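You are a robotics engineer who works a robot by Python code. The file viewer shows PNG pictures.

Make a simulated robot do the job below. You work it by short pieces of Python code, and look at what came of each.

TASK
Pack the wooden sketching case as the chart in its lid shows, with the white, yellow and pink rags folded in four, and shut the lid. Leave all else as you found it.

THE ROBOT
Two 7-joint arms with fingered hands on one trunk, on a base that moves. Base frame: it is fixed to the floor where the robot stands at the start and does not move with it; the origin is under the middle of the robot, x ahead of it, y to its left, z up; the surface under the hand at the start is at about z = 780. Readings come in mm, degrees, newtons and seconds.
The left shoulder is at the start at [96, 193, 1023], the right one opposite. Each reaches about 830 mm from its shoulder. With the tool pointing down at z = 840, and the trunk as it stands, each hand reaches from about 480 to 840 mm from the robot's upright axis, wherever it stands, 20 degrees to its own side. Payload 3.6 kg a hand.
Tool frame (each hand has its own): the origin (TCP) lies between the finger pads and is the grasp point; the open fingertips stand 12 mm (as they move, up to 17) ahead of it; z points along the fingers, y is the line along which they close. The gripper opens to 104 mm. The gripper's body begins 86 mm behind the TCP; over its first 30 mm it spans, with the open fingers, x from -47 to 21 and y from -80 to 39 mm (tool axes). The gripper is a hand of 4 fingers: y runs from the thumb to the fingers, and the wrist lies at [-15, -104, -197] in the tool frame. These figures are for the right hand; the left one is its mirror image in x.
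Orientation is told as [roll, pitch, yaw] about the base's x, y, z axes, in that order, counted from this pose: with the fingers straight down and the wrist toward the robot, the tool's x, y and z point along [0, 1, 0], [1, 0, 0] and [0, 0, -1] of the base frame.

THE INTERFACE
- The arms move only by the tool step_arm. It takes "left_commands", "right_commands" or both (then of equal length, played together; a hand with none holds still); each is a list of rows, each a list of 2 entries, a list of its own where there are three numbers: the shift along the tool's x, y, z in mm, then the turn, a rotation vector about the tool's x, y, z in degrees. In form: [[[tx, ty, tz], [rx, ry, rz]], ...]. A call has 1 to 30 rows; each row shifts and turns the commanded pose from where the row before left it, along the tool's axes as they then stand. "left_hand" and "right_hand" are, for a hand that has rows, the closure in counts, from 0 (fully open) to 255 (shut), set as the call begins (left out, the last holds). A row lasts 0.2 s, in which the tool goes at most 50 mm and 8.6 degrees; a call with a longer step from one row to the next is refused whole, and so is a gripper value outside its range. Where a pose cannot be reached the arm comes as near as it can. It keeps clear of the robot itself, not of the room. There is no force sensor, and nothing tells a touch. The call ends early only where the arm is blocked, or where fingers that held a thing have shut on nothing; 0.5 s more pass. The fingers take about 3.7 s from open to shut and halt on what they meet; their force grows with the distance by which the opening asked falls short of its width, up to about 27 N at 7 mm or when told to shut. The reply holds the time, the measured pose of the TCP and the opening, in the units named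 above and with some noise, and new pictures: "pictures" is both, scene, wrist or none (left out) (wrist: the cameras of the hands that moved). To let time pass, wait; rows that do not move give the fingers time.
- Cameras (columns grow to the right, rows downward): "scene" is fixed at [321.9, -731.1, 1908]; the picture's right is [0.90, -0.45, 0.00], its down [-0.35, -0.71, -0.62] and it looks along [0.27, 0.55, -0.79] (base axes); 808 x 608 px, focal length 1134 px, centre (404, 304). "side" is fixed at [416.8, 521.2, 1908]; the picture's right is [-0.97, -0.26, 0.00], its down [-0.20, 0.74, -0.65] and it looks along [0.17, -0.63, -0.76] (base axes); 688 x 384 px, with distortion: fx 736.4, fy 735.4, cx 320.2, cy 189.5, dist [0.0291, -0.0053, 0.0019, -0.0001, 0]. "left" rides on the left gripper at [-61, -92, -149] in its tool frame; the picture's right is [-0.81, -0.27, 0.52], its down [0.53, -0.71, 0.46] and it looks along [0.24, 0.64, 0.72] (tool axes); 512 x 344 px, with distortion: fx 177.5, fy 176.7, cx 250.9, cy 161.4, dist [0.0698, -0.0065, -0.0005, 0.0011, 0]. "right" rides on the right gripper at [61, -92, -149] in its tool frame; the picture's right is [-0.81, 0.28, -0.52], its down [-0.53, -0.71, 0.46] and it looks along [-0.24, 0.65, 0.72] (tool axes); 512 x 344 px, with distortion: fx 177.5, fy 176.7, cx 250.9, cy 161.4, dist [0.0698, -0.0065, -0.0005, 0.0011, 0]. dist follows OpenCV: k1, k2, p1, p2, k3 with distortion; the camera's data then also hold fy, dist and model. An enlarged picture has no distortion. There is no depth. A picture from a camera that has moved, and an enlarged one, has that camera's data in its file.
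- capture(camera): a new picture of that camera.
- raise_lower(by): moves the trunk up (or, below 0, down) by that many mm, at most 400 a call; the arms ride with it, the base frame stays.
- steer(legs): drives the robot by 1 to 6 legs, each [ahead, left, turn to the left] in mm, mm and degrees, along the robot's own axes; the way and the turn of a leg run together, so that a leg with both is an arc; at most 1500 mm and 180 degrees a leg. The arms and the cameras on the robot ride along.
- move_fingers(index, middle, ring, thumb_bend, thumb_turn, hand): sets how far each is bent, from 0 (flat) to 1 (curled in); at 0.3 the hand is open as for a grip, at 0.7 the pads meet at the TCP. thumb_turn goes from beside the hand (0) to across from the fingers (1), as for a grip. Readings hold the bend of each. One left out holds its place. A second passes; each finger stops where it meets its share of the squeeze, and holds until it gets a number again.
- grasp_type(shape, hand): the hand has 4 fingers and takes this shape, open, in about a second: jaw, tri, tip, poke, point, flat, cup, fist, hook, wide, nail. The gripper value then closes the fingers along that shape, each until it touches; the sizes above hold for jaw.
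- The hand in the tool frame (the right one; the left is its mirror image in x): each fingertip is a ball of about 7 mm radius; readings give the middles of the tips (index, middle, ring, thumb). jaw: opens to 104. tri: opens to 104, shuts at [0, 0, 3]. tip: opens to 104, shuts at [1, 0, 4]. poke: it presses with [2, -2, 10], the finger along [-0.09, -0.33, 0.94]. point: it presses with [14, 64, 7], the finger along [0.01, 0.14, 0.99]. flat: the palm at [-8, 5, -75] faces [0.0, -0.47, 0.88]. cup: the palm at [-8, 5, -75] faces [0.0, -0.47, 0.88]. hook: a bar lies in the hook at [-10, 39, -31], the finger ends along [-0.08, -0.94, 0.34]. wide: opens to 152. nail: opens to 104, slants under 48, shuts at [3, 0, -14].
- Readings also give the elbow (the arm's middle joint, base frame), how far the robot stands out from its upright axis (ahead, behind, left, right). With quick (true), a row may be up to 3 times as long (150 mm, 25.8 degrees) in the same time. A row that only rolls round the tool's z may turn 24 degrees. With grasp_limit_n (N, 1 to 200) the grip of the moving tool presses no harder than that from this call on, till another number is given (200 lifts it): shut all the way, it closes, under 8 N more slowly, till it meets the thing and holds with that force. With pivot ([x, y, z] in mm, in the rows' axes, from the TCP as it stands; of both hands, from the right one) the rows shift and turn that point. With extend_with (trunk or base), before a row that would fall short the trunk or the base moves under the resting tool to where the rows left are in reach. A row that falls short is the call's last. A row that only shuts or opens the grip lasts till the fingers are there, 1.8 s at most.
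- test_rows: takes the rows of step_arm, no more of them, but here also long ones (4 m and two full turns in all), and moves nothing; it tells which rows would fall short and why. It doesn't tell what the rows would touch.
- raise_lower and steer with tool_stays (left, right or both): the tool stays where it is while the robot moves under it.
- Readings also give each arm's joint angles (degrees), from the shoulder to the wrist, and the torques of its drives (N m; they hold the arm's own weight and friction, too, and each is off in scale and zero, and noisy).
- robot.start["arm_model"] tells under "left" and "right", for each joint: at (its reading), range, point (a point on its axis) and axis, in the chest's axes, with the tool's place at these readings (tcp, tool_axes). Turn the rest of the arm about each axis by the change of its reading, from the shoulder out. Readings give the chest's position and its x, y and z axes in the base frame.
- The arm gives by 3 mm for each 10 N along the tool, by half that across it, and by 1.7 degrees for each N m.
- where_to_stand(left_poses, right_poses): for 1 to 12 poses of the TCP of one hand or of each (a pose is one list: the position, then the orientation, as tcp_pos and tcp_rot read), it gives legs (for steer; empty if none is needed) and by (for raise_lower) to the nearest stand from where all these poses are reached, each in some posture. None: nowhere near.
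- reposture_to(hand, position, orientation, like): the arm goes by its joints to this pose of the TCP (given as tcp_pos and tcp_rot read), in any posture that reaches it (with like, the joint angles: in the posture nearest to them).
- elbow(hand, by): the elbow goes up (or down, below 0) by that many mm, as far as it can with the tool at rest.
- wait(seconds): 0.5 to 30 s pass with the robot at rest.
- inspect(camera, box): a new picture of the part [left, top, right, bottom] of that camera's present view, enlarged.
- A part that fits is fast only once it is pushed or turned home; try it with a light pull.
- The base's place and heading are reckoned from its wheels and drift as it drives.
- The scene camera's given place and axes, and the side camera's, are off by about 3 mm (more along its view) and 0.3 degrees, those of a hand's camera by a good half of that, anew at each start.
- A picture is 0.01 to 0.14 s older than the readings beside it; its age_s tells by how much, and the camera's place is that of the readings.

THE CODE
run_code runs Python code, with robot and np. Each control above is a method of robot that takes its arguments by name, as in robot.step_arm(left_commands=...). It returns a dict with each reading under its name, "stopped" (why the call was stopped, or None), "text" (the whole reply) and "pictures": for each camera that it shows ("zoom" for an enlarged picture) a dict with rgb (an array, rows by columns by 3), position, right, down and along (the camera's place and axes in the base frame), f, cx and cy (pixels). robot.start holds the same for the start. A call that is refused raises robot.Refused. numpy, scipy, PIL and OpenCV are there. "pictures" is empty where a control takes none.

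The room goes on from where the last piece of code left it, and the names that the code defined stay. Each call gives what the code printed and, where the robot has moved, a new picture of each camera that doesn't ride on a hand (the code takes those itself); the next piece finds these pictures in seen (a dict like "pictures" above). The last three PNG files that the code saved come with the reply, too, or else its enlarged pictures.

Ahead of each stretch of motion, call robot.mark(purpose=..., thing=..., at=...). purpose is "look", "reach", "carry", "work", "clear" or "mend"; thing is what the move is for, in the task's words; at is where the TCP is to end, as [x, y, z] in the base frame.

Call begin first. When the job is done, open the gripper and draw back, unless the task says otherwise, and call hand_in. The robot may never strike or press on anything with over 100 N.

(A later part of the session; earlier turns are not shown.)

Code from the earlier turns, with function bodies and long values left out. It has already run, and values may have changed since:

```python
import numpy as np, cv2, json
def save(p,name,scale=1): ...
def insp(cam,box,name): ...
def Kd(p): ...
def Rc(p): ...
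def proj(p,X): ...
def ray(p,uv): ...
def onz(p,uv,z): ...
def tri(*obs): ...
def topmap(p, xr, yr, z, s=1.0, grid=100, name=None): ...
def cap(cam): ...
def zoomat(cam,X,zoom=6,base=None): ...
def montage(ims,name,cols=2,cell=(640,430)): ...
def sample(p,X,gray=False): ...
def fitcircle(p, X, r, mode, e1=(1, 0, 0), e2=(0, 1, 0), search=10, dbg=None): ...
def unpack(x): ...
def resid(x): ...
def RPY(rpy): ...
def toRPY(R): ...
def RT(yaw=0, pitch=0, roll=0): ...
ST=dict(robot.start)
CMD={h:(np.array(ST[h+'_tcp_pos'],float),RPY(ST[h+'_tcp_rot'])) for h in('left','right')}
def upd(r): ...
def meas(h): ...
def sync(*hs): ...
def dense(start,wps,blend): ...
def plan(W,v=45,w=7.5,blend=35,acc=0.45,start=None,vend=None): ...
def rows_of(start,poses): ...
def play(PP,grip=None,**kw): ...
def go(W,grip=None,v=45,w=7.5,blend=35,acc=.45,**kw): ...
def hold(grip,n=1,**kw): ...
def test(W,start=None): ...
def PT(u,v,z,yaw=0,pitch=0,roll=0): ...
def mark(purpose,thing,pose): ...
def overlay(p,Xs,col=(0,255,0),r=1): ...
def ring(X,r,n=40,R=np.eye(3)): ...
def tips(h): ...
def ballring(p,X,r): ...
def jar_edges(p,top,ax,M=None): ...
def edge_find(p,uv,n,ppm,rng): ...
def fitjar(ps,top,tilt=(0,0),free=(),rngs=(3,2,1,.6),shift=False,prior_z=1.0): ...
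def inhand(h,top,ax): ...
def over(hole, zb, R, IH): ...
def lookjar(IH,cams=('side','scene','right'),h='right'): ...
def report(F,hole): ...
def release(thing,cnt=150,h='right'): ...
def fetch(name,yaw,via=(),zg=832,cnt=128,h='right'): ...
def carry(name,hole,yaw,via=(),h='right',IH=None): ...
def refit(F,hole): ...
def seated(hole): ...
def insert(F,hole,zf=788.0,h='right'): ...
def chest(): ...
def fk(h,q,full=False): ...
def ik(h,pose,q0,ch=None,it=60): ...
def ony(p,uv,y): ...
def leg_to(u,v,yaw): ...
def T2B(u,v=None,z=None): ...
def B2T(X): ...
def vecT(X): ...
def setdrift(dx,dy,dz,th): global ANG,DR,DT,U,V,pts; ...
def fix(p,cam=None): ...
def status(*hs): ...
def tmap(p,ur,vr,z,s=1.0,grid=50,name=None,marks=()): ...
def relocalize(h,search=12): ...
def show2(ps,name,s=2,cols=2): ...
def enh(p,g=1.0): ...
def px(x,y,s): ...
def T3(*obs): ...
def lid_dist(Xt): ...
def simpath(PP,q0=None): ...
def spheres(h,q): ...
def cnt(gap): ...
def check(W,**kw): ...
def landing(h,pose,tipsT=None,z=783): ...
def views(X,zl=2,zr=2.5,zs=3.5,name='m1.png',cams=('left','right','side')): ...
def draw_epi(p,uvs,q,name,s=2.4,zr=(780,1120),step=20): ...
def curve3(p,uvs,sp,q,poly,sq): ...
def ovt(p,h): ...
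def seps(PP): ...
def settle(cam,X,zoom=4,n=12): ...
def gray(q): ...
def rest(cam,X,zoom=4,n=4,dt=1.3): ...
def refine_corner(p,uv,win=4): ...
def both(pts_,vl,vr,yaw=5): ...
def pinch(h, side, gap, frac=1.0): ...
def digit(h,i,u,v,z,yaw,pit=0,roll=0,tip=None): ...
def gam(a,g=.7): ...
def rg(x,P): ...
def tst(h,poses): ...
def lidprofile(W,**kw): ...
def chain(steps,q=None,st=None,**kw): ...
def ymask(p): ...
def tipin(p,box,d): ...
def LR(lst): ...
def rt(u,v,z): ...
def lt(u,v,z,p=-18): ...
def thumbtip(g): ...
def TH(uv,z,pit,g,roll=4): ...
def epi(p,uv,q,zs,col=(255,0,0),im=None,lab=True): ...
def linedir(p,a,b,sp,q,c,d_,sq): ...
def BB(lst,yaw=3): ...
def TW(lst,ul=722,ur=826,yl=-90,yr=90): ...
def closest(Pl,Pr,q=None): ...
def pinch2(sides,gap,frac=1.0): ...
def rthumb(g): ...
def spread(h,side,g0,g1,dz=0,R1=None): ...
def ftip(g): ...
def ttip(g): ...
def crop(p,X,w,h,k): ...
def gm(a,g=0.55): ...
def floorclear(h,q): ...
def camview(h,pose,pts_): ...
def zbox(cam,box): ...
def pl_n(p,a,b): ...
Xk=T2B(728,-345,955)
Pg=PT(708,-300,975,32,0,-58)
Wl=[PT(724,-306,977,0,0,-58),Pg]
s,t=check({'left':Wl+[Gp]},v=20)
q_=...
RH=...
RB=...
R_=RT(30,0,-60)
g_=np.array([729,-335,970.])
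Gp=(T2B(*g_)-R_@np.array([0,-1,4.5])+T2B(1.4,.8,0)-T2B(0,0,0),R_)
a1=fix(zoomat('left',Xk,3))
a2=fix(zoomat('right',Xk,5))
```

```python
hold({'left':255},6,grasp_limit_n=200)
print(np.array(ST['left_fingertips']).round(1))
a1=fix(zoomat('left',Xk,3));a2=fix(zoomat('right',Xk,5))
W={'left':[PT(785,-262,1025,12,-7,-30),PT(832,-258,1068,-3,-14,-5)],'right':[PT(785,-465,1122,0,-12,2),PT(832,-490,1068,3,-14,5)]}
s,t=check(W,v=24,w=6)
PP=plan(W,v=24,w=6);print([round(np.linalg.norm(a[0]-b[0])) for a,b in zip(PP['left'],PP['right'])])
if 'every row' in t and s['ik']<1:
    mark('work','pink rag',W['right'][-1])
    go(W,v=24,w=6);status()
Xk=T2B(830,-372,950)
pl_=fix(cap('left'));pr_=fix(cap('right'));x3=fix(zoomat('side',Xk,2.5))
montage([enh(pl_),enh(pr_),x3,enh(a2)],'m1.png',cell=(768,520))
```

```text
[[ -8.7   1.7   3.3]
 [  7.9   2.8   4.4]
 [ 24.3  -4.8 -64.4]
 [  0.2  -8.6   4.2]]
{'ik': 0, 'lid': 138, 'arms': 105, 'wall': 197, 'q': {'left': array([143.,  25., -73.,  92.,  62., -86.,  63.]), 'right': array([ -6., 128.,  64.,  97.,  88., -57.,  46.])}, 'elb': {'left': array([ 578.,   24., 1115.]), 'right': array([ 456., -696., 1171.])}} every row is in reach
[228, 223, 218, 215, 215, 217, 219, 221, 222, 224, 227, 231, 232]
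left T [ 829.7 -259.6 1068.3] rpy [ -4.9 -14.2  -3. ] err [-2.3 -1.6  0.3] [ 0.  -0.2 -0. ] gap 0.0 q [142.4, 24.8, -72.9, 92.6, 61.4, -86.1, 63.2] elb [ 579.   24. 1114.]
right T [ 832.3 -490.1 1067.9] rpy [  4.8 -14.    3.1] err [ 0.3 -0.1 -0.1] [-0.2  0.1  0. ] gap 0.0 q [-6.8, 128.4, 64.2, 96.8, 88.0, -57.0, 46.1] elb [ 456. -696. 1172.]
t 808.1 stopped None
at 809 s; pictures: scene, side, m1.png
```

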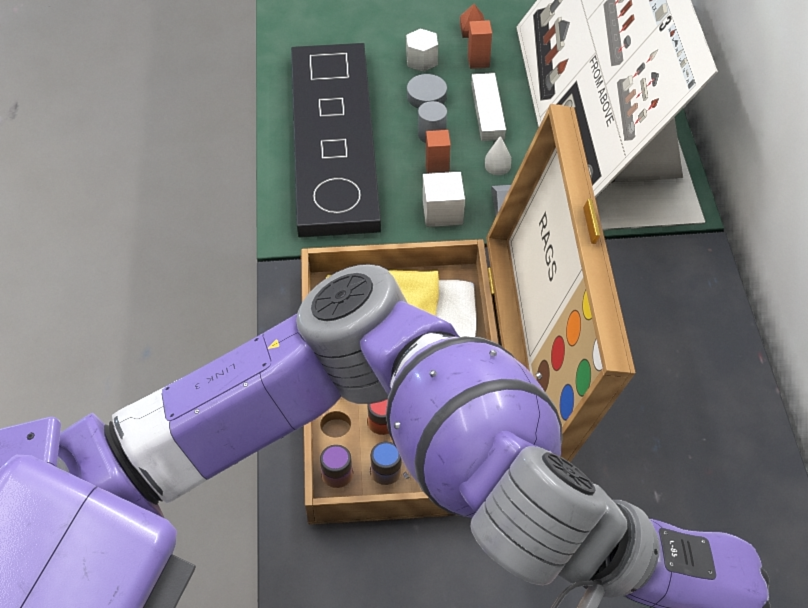

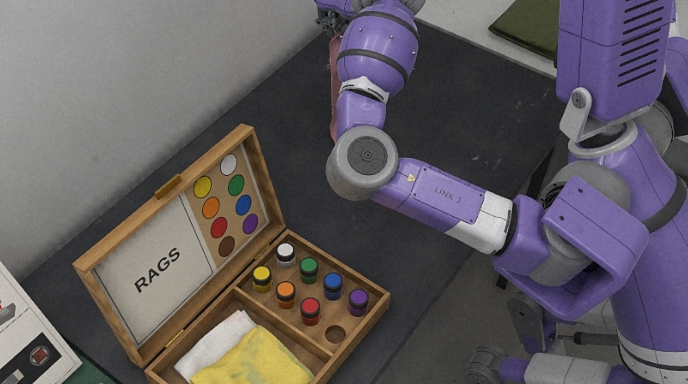

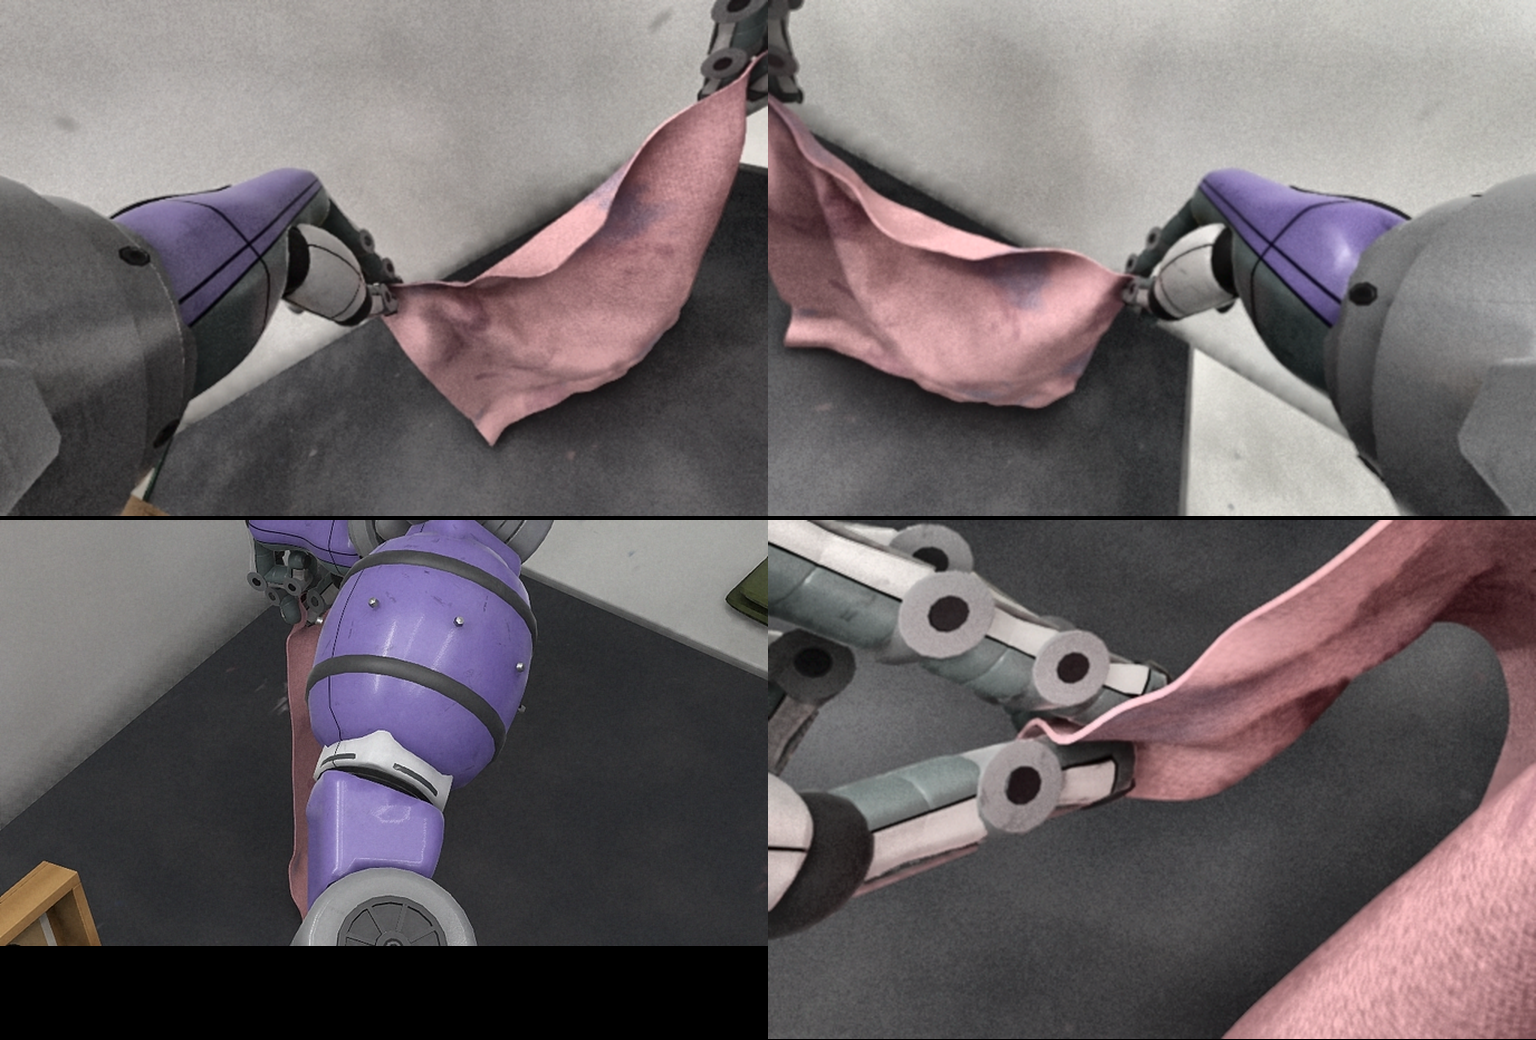

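```python
b1=fix(zoomat('left',T2B(840,-372,830),2.2));b2=fix(zoomat('right',T2B(840,-372,830),2.0))
pl_=fix(cap('left'));pr_=fix(cap('right'))
montage([enh(b1),enh(b2),enh(pl_),enh(pr_)],'m1.png',cell=(768,520))
```

```text
at 809 s; pictures: m1.png
```

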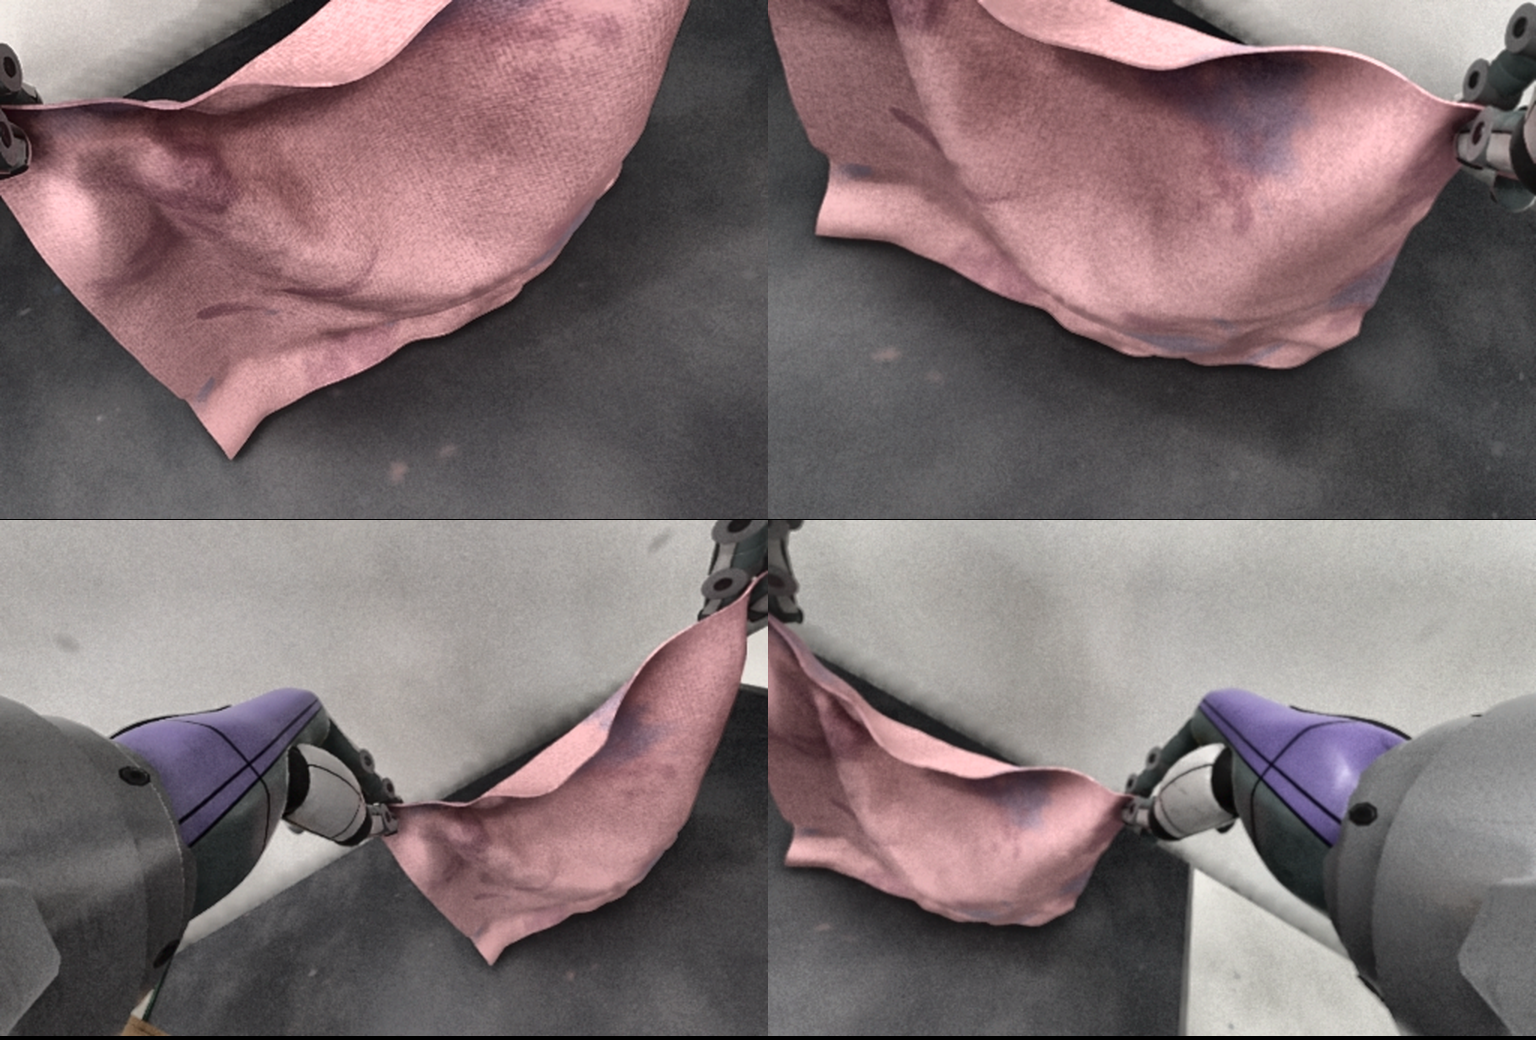

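```python
K4=T3((b1,px(231,460,1.5)),(b2,px(816-768,235,1.5)))
T3((b1,px(188,400,1.5)),(b2,px(830-768,165,1.5)))
T3((b1,px(207,388,1.5)),(b2,px(857-768,171,1.5)))
T3((b1,px(200,315,1.5)),(b2,px(893-768,111,1.5)))
for xy in[(520,290),(560,250),(617,180),(622,163)]: print(xy,[B2T(onz(b1,px(*xy,1.5),z_)).round().tolist() for z_ in (784,810)])
for xy in[(1050,308),(1135,355),(1290,368),(1360,335),(1358,315)]: print(xy,[B2T(onz(b2,px(xy[0]-768,xy[1],1.5),z_)).round().tolist() for z_ in (784,810)])
TH=curve3(b1,[(100,103),(180,105),(250,85),(340,86),(400,50),(445,5)],1.5,pr_,[(x_-768,y_-520) for x_,y_ in[(770,618),(800,645),(830,685),(865,712),(880,745),(930,768),(975,778),(1020,768),(1070,768),(1100,785),(1125,795)]],1.5)
```

```text
[ 809.3 -241.2  784.4] [0.3, 0.3]
[ 824.  -241.5  835.3] [0.7, 0.7]
[ 825.  -253.1  837.9] [0.0, 0.0]
[ 830.3 -272.4  899.3] [0.2, 0.2]
(520, 290) [[823.0, -414.0, 784.0], [815.0, -406.0, 810.0]]
(560, 250) [[831.0, -443.0, 784.0], [822.0, -434.0, 810.0]]
(617, 180) [[848.0, -491.0, 784.0], [838.0, -478.0, 810.0]]
(622, 163) [[854.0, -500.0, 784.0], [844.0, -487.0, 810.0]]
(1050, 308) [[824.0, -355.0, 784.0], [817.0, -361.0, 810.0]]
(1135, 355) [[822.0, -409.0, 784.0], [814.0, -412.0, 810.0]]
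(1290, 368) [[850.0, -494.0, 784.0], [841.0, -491.0, 810.0]]
(1360, 335) [[887.0, -527.0, 784.0], [876.0, -522.0, 810.0]]
(1358, 315) [[899.0, -520.0, 784.0], [886.0, -516.0, 810.0]]
(100, 103) [ 821.9 -289.3 1060.6] 0.2
(180, 105) [ 990.4 -322.5  831.6] 0.0
(250, 85) [ 901.6 -349.9  930.1] 0.1
(340, 86) [ 801.1 -345.1 1044.1] 2.3
(400, 50) [ 791.2 -355.7 1060.1] 1.9
(445, 5) [ 805.2 -377.7 1047.1] 0.1
at 809 s; pictures: none, as the robot has not moved
```

```python
qL0=np.array([130,25,-60,80,110,-70,-40.]);qR0=np.array([-30,110,60,110,110,-60,-30.])
def tryp(h,ps,q0):
    best=None
    for dq in (0,):
        q_,e=ik(h,ps,q0.copy(),it=200)
    return round(float(e),1),q_.round().astype(int).tolist()
for uf in(790,810,825):
  for ve in(-235,-255):
    W_={'left':[PT(uf-22,ve-28,850,-97,0,-2),PT(uf-22,ve-28,786,-97,0,-2)],'right':[PT(uf-150+22,ve-28,850,83,0,-2),PT(uf-150+22,ve-28,786,83,0,-2)]}
    st={'left':PT(uf-19,ve-18,870,-3,13,0),'right':PT(uf-19,ve-258,870,3,13,0)}
    q0={h:ik(h,st[h],np.array(ST[h+'_joint angles'],float),it=100)[0] for h in st}
    s1=simpath(plan(W_,start=st),q0)
    W3={'left':[PT(uf-22,ve-130,872,-97,0,-2),PT(uf-22,ve-275+57,808,-97,0,-2)],'right':[PT(uf-128,ve-130,872,83,0,-2),PT(uf-128,ve-275+57,808,83,0,-2)]}
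    s2=simpath(plan(W3,start={h:W_[h][-1] for h in W_}),s1['q'])
    print(uf,ve,s1['ik'],s1['arms'],s1['lid'],s1['q'],'|',s2['ik'],s2['arms'],s2['q'])
```

```text
790 -235 0 19 43 {'left': array([110.,  25., -70.,  75., 102., -76., -52.]), 'right': array([-41., 144.,  67., 114.,  97., -35., -10.])} | 0 44 {'left': array([117.,  -6., -73.,  48.,  99., -72., -48.]), 'right': array([-40., 112.,  71., 116., 116., -52., -47.])}
790 -255 0 19 56 {'left': array([110.,  22., -70.,  74., 101., -75., -51.]), 'right': array([-40., 141.,  66., 116.,  99., -35., -13.])} | 0 44 {'left': array([117., -11., -73.,  42.,  99., -72., -49.]), 'right': array([-39., 110.,  69., 114., 118., -54., -51.])}
810 -235 0 19 41 {'left': array([111.,  22., -70.,  67., 102., -78., -56.]), 'right': array([-43., 145.,  70., 110., 100., -37., -15.])} | 0 43 {'left': array([118., -11., -72.,  35., 100., -74., -55.]), 'right': array([-43., 115.,  74., 111., 117., -53., -49.])}
810 -255 0 19 56 {'left': array([111.,  19., -70.,  66., 102., -77., -55.]), 'right': array([-42., 142.,  68., 111., 103., -37., -19.])} | 0 43 {'left': array([120., -18., -71.,  24., 101., -74., -60.]), 'right': array([-42., 113.,  72., 110., 119., -55., -53.])}
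825 -235 0 19 43 {'left': array([112.,  19., -69.,  61., 103., -79., -60.]), 'right': array([-48., 145.,  75., 106., 100., -41., -18.])} | 0 43 {'left': array([121., -19., -70.,  16., 102., -76., -66.]), 'right': array([-48., 116.,  80., 107., 116., -56., -49.])}
825 -255 0 19 58 {'left': array([112.,  16., -69.,  59., 102., -78., -58.]), 'right': array([-44., 143.,  70., 107., 105., -38., -22.])} | 6.6 38 {'left': array([124., -21., -88.,  15., 121., -72., -66.]), 'right': array([-44., 115.,  74., 106., 120., -56., -54.])}
at 809 s; pictures: none, as the robot has not moved
```

```python
vl,vr=-248,-502
W=BB([(765,1068,-10,3)])
s,t=check(W,v=14)
if 'every row' in t and s['ik']<1:
    mark('work','pink rag',W['right'][-1])
    go(W,v=14);status()
b1=fix(zoomat('left',T2B(790,-372,830),2.0));b2=fix(zoomat('right',T2B(790,-372,830),1.8))
pl_=fix(cap('left'));pr_=fix(cap('right'))
montage([enh(b1),enh(b2),enh(pl_),enh(pr_)],'m1.png',cell=(768,520))
```

```text
{'ik': 0, 'lid': 161, 'arms': 106, 'wall': 199, 'q': {'left': array([145.,  28., -71., 103.,  68., -95.,  69.]), 'right': array([  0., 122.,  64., 108.,  90., -66.,  48.])}, 'elb': {'left': array([ 568.,   41., 1124.]), 'right': array([ 421., -720., 1168.])}} every row is in reach
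left T [ 763.3 -249.3 1067.5] rpy [ -3.2 -10.3  -3.2] err [-1.7 -1.3 -0.5] [-0.3 -0.2 -0.3] gap 0.0 q [145.2, 28.5, -71.3, 104.0, 68.3, -94.7, 69.2] elb [ 567.   43. 1125.]
right T [ 764.9 -501.6 1067.3] rpy [  3.2 -10.3   3. ] err [-0.1  0.4 -0.7] [ 0.1 -0.3  0. ] gap 0.0 q [0.8, 121.4, 63.4, 108.2, 90.1, -65.8, 48.1] elb [ 420. -720. 1167.]
t 811.2 stopped None
at 812 s; pictures: scene, side, m1.png
```

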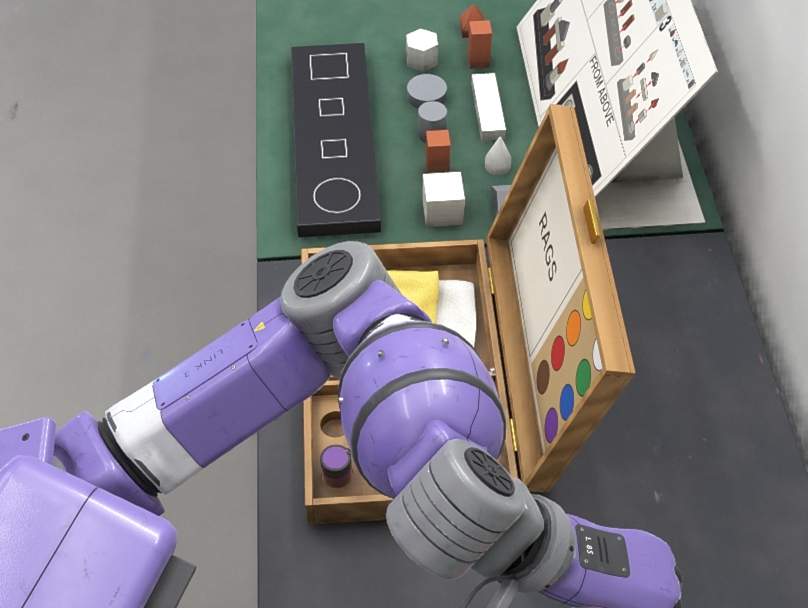

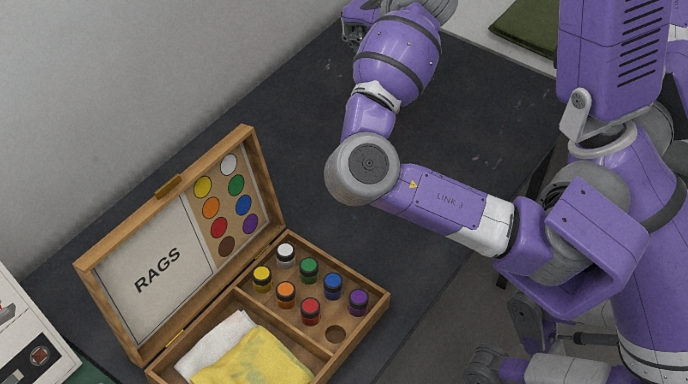

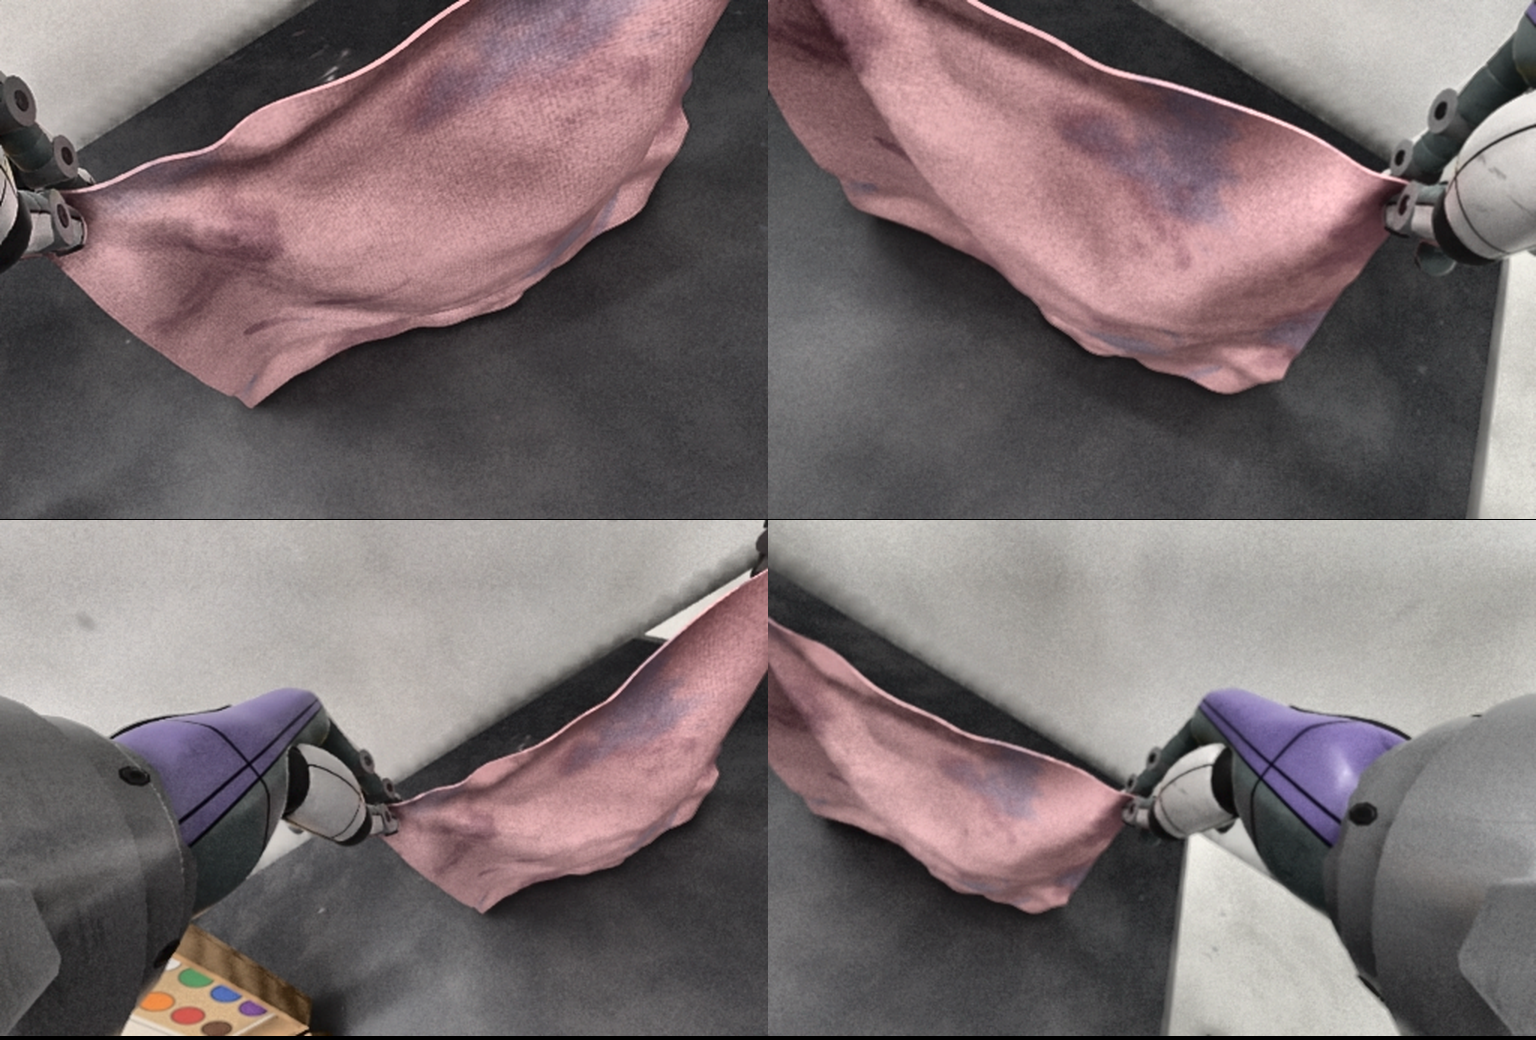

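```python
K4=T3((b1,px(250,407,1.5)),(b2,px(858-768,208,1.5)))
T3((b1,px(255,385,1.5)),(b2,px(866-768,188,1.5)))
for xy in[(340,350),(440,326),(515,303),(640,212),(688,128)]: print(xy,[B2T(onz(b1,px(*xy,1.5),z_)).round().tolist() for z_ in (784,810)])
for xy in[(985,265),(1050,322),(1100,355),(1230,394),(1282,381)]: print(xy,[B2T(onz(b2,px(xy[0]-768,xy[1],1.5),z_)).round().tolist() for z_ in (784,810)])
vl,vr=-246,-504
W=BB([(735,1040,-6,2),(690,1000,0,0),(645,962,8,0),(612,930,14,0)])
s,t=check(W,v=16)
```

```text
[ 770.4 -242.8  798.1] [0.1, 0.1]
[ 767.9 -256.3  837.6] [1.0, 1.0]
(340, 350) [[780.0, -311.0, 784.0], [772.0, -310.0, 810.0]]
(440, 326) [[767.0, -369.0, 784.0], [760.0, -364.0, 810.0]]
(515, 303) [[761.0, -410.0, 784.0], [753.0, -403.0, 810.0]]
(640, 212) [[773.0, -498.0, 784.0], [765.0, -486.0, 810.0]]
(688, 128) [[802.0, -558.0, 784.0], [792.0, -542.0, 810.0]]
(985, 265) [[778.0, -316.0, 784.0], [770.0, -325.0, 810.0]]
(1050, 322) [[766.0, -373.0, 784.0], [758.0, -378.0, 810.0]]
(1100, 355) [[762.0, -413.0, 784.0], [754.0, -415.0, 810.0]]
(1230, 394) [[775.0, -503.0, 784.0], [767.0, -500.0, 810.0]]
(1282, 381) [[799.0, -535.0, 784.0], [790.0, -530.0, 810.0]]
{'ik': 0, 'lid': 166, 'arms': 98, 'wall': 263, 'q': {'left': array([ 135.,   30.,  -73.,  127.,   86., -104.,   91.]), 'right': array([  2., 110.,  57., 133.,  96., -80.,  57.])}, 'elb': {'left': array([ 576.,   52., 1077.]), 'right': array([ 387., -753., 1121.])}} every row is in reach
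at 812 s; pictures: scene, side
```

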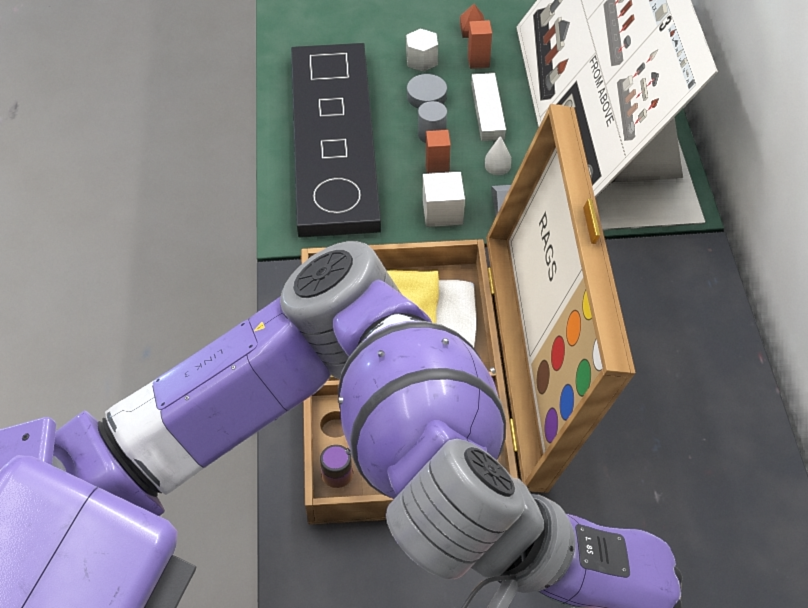

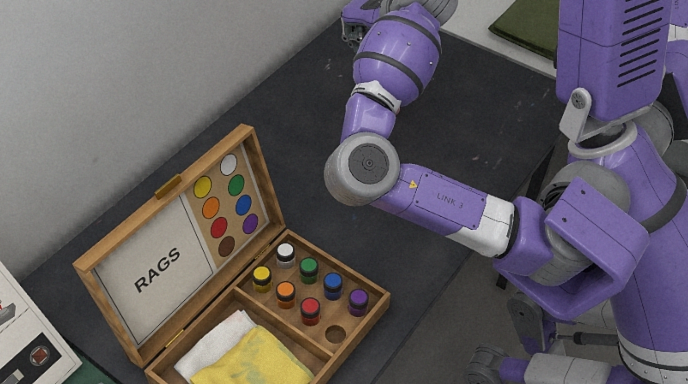

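```python
W=BB([(730,1045,-6,2),(686,1003,0,0),(642,963,8,0),(607,932,14,0)])
s,t=check(W,v=16)
if 'every row' in t and s['ik']<1:
    mark('work','pink rag',W['right'][-1])
    go(W,v=18);status()
pl_=fix(cap('left'));pr_=fix(cap('right'));x3=fix(zoomat('side',T2B(730,-380,790),3))
a=tmap(pl_,(580,880),(-600,-160),784,1.7);b=tmap(pr_,(580,880),(-600,-160),784,1.7);c_=tmap(x3,(580,880),(-600,-160),784,1.7)
montage([enh(pl_),enh(pr_),x3,c_],'m1.png',cell=(768,520))
montage([a,b],'m2.png',cell=(768,520))
```

```text
{'ik': 0, 'lid': 167, 'arms': 98, 'wall': 264, 'q': {'left': array([ 136.,   30.,  -73.,  127.,   86., -104.,   92.]), 'right': array([  2., 109.,  57., 134.,  97., -81.,  57.])}, 'elb': {'left': array([ 576.,   52., 1079.]), 'right': array([ 385., -755., 1120.])}} every row is in reach
left T [ 604.8 -246.9  931.8] rpy [ 0.3 13.9 -2.8] err [-2.2 -0.9 -0.2] [ 0.2 -0.2  0.1] gap 0.0 q [139.6, 30.8, -76.3, 127.5, 88.1, -101.0, 92.5] elb [ 572.   53. 1093.]
right T [ 607.  -502.8  931. ] rpy [ 0.3 13.9  3. ] err [-0.   1.2 -1. ] [ 0.2 -0.2 -0.1] gap 0.0 q [2.8, 109.3, 56.4, 134.3, 96.6, -80.2, 57.5] elb [ 384. -754. 1119.]
t 815.0 stopped None
at 815 s; pictures: scene, side, m1.png, m2.png
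```

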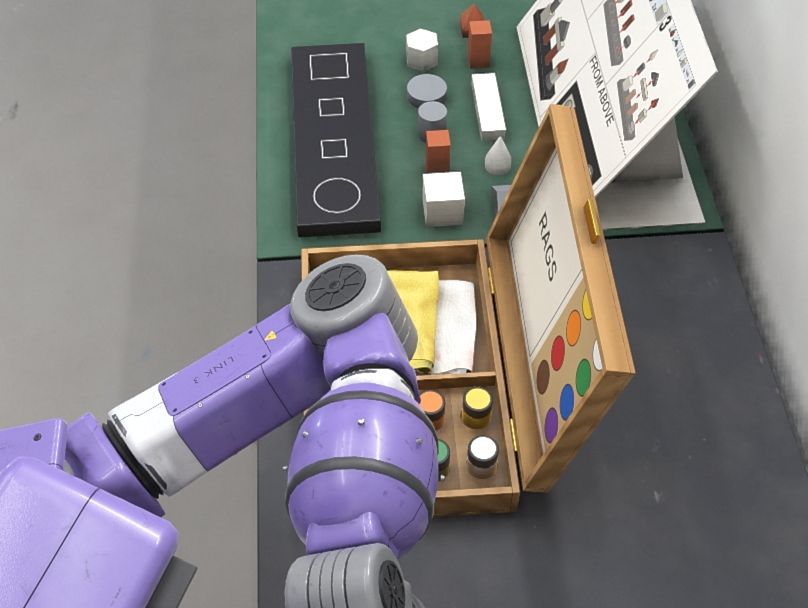

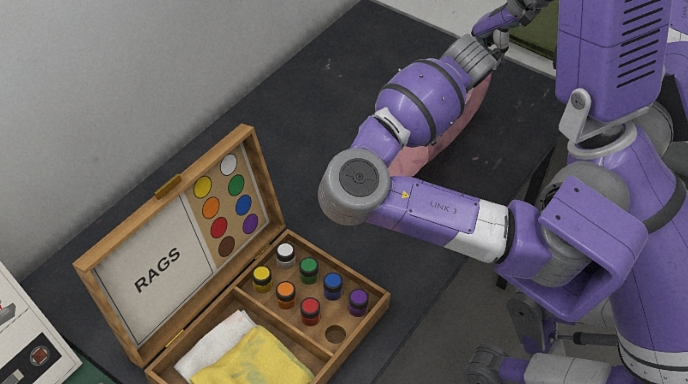

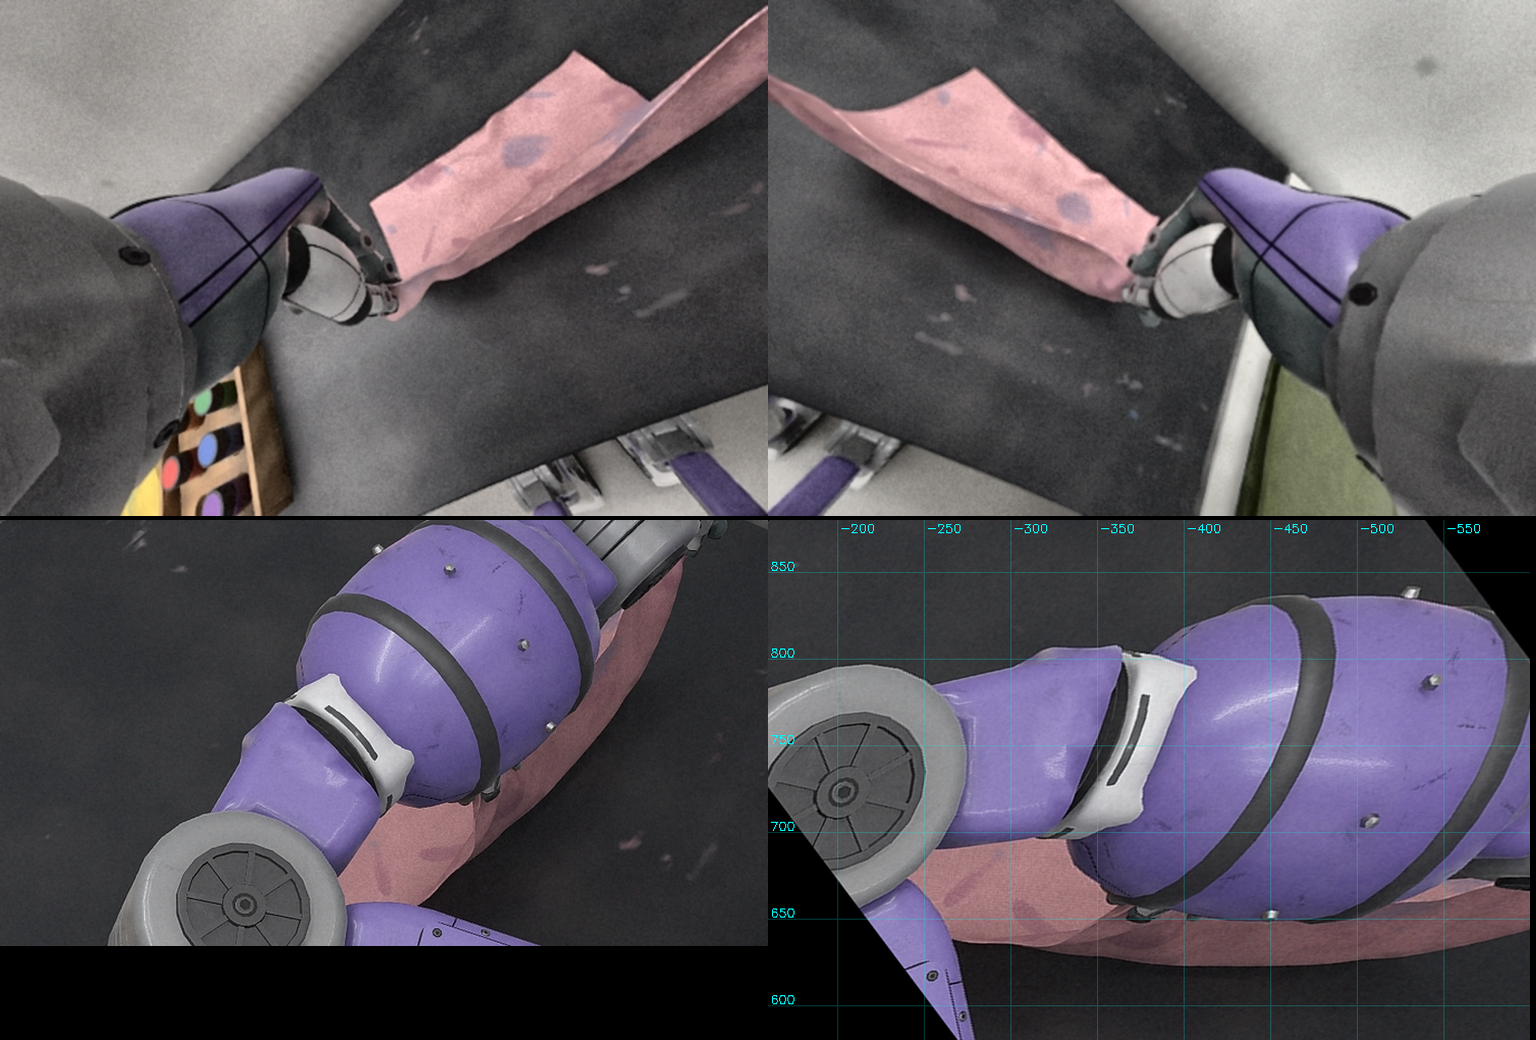

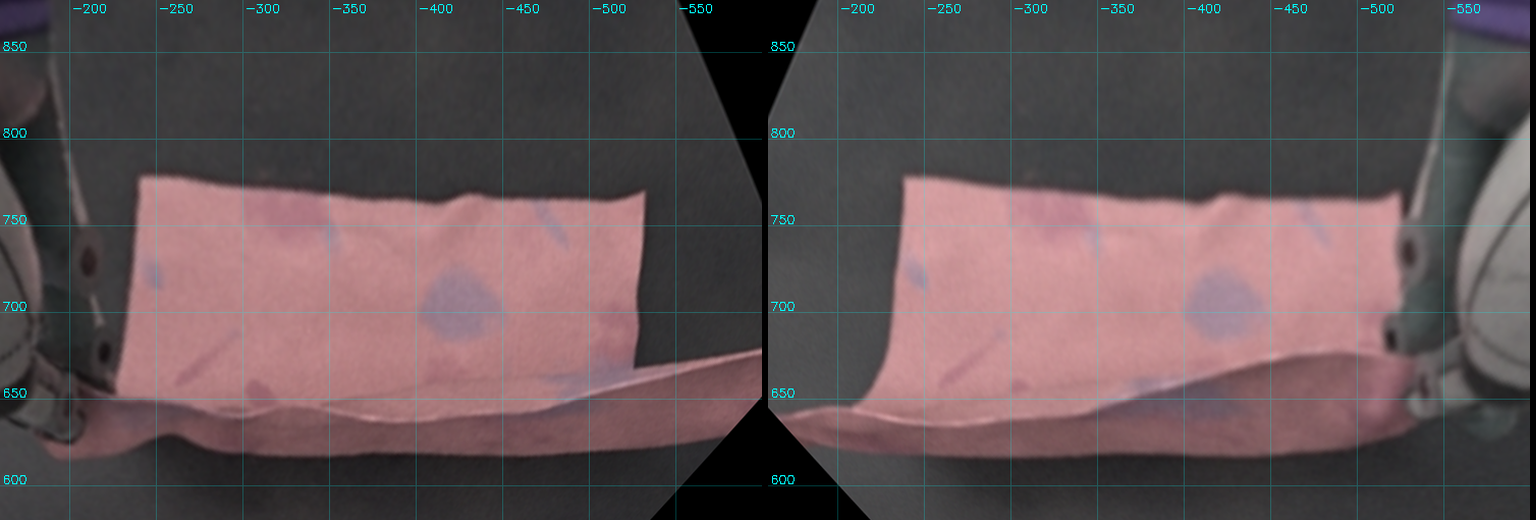

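```python
arc=[(0.28,912,14),(0.58,888,14),(0.84,850,13),(0.97,818,13)]
def AW(arc,L1,R1):
    L0=B2T(CMD['left'][0]);R0_=B2T(CMD['right'][0])
    return {'left':[PT(L0[0]+(L1[0]-L0[0])*f,L0[1]+(L1[1]-L0[1])*f,z_,-3,p_,0) for f,z_,p_ in arc],'right':[PT(R0_[0]+(R1[0]-R0_[0])*f,R0_[1]+(R1[1]-R0_[1])*f,z_,1,p_,0) for f,z_,p_ in arc]}
W=AW(arc,(758,-254),(747,-512))
s,t=check(W,v=20)
if 'every row' in t and s['ik']<1:
    mark('work','pink rag',W['right'][-1])
    go(W,v=20);status()
pl_=fix(cap('left'));pr_=fix(cap('right'));x3=fix(zoomat('side',T2B(700,-380,790),3))
a=tmap(pl_,(580,880),(-600,-160),786,1.7);b=tmap(pr_,(580,880),(-600,-160),786,1.7);c_=tmap(x3,(580,880),(-600,-160),786,1.7)
a1=fix(zoomat('left',meas('left')[0],2.5));a2=fix(zoomat('right',meas('right')[0],2.5))
montage([enh(a1),enh(a2),x3,c_],'m1.png',cell=(768,520))
montage([a,b],'m2.png',cell=(768,520))
```

```text
{'ik': 0, 'lid': 116, 'arms': 96, 'wall': 251, 'q': {'left': array([126.,  27., -88., 101.,  67., -84.,  72.]), 'right': array([-21., 125.,  50., 110.,  83., -57.,  55.])}, 'elb': {'left': array([ 589.,   33., 1023.]), 'right': array([ 476., -711., 1114.])}} every row is in reach
left T [ 752.3 -254.9  818.1] rpy [ 0.1 12.9 -3. ] err [-1.1 -1.1  0.1] [ 0.  -0.1 -0.1] gap 0.0 q [126.8, 26.7, -88.3, 101.2, 67.5, -84.0, 72.1] elb [ 589.   32. 1025.]
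right T [ 743.2 -510.8  817.6] rpy [-0.  12.8  1.3] err [ 0.4  1.  -0.4] [-0.1 -0.2  0.3] gap 0.0 q [-21.3, 124.7, 50.5, 110.5, 82.2, -57.2, 55.0] elb [ 476. -711. 1112.]
t 817.9 stopped None
at 818 s; pictures: scene, side, m1.png, m2.png
```

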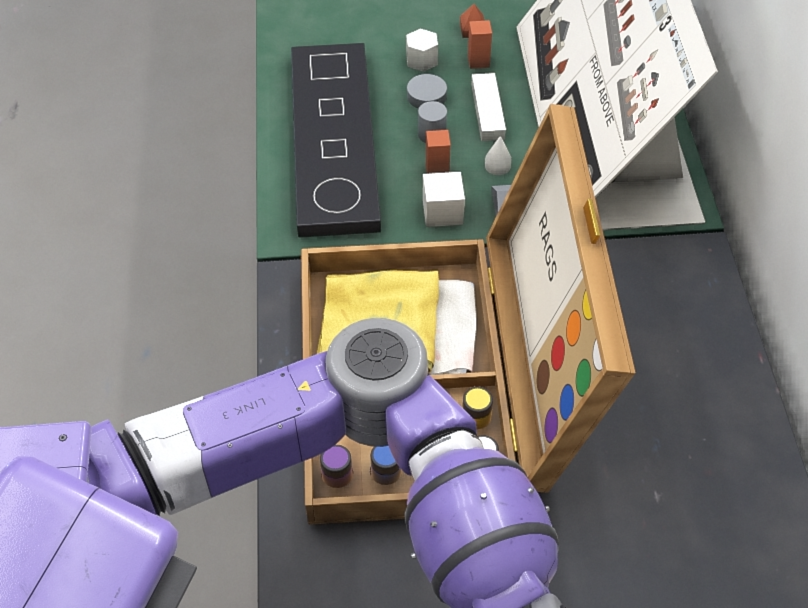

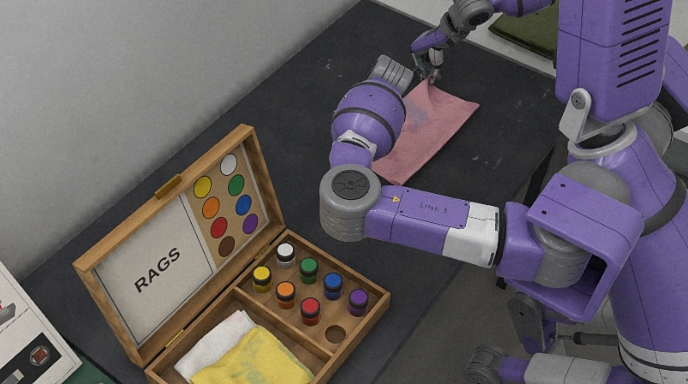

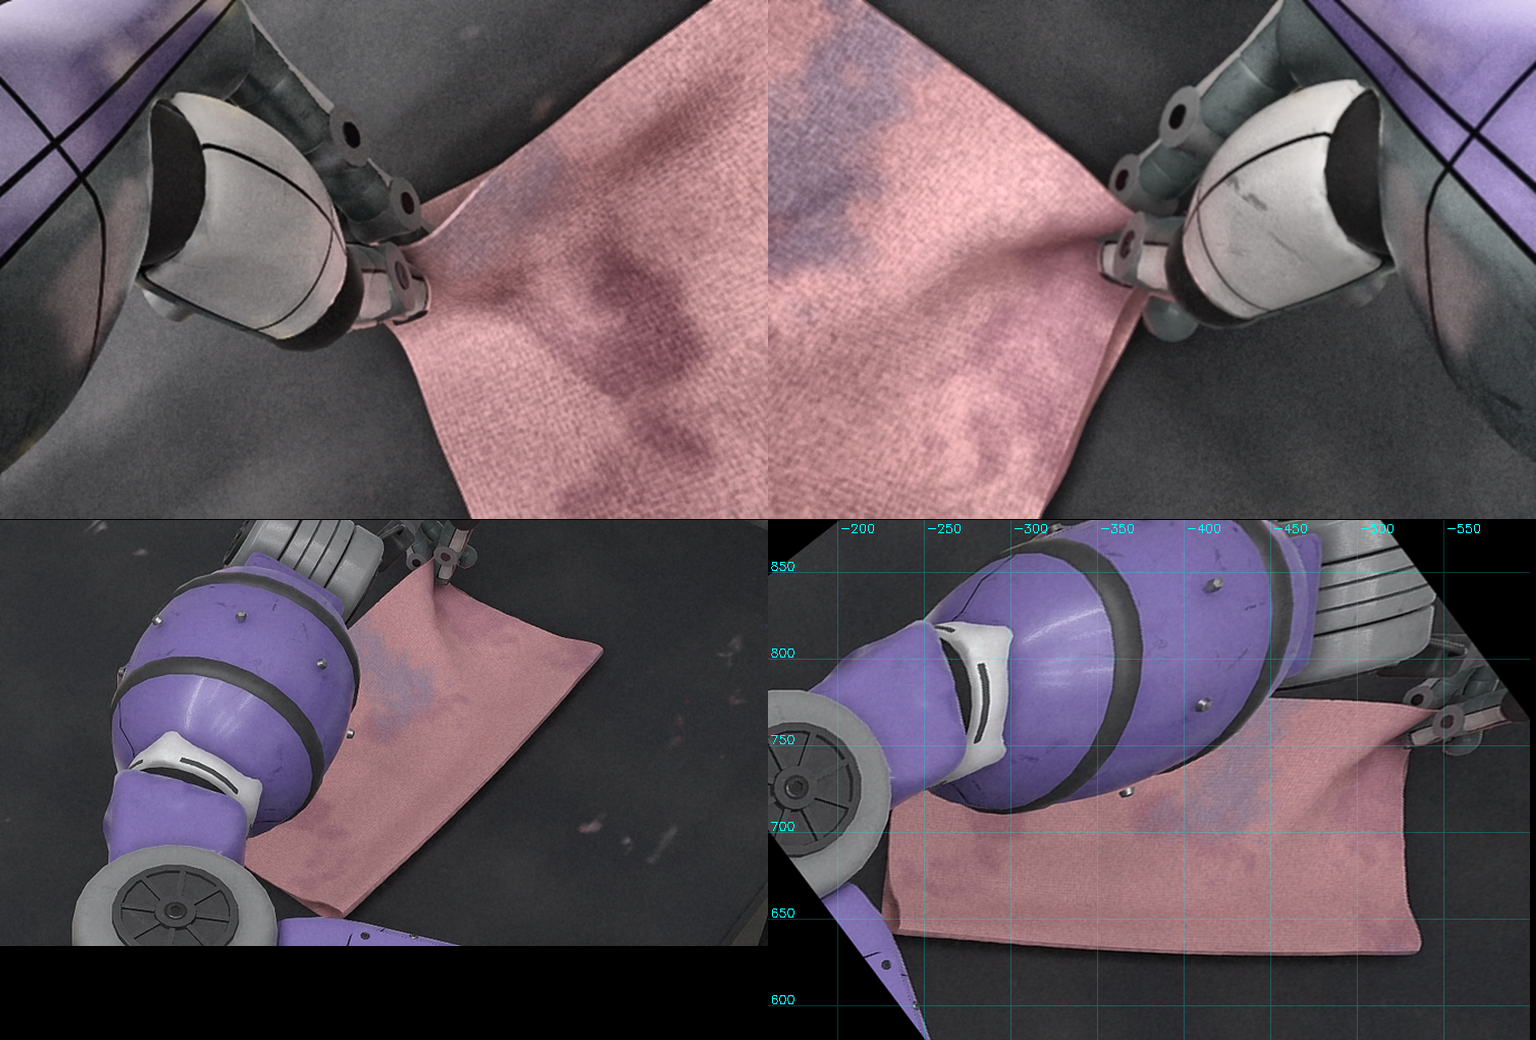

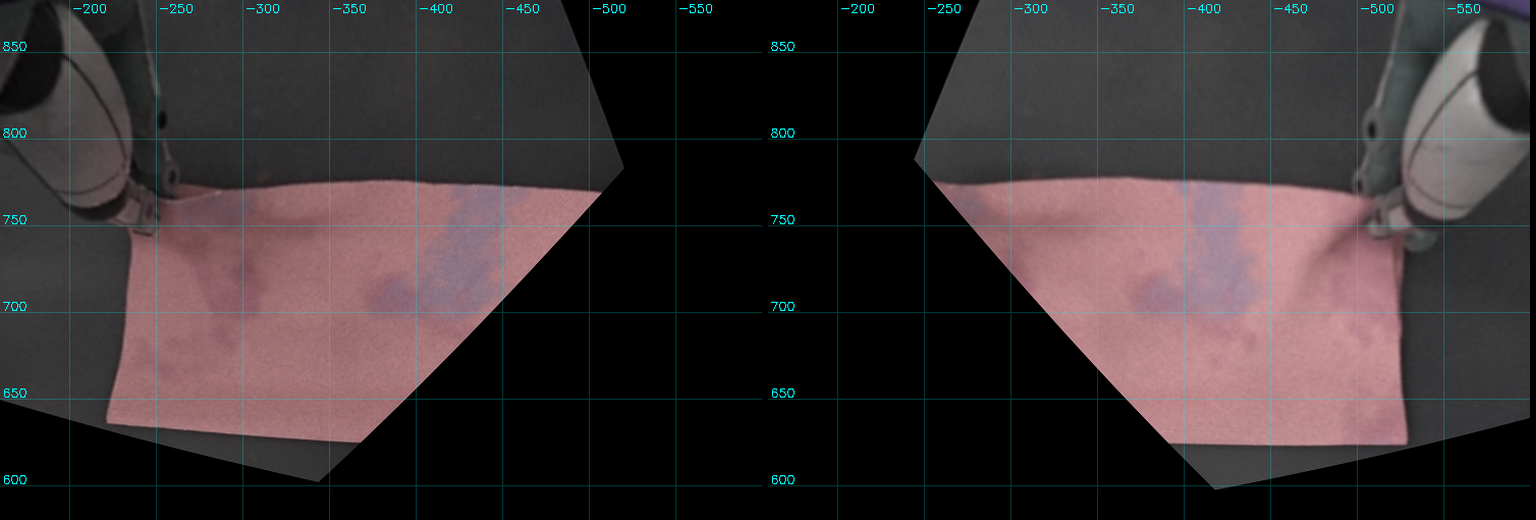

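```python
W={'left':[PT(754,-254,805,-3,13,0)],'right':[PT(742,-512,804,1,13,0)]}
mark('work','pink rag',W['right'][-1])
go(W,v=10)
W={'left':[PT(757,-254,809,-3,13,0)],'right':[PT(745,-512,808,1,13,0)]}
W2={'left':[PT(760,-252,835,-6,12,0),PT(762,-250,868,-40,6,0)],'right':[PT(748,-514,835,4,12,0),PT(735,-490,872,30,6,0)]}
mark('clear','pink rag',W2['right'][-1])
PP={h:[(CMD[h][0]+(W[h][0][0]-CMD[h][0])*min(1,(i+1)/6),CMD[h][1]) for i in range(7)] for h in W}
play(PP,{'left':cnt(38),'right':cnt(38)})
go(W2,v=22,w=7);status()
pl_=fix(cap('left'));pr_=fix(cap('right'));x3=fix(zoomat('side',T2B(700,-380,790),3))
a=tmap(pl_,(580,880),(-600,-160),786,1.7);b=tmap(pr_,(580,880),(-600,-160),786,1.7);c_=tmap(x3,(580,880),(-600,-160),786,1.7)
montage([a,b,x3,c_],'m1.png',cell=(768,520))
```

```text
left T [ 759.9 -251.   869. ] rpy [  0.1   5.9 -40. ] err [-2.1 -1.   1. ] [-0.  -0.1 -0. ] gap 39.8 q [127.9, 33.9, -82.4, 102.1, 77.7, -70.6, 29.7] elb [ 572.   68. 1035.]
right T [ 735.2 -489.   871.6] rpy [ 0.   6.  30.1] err [ 0.2  1.  -0.4] [ 0.  -0.   0.1] gap 38.2 q [-18.6, 118.8, 57.0, 112.5, 94.0, -52.8, 19.8] elb [ 451. -729. 1109.]
t 823.8 stopped None
at 824 s; pictures: scene, side, m1.png
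```

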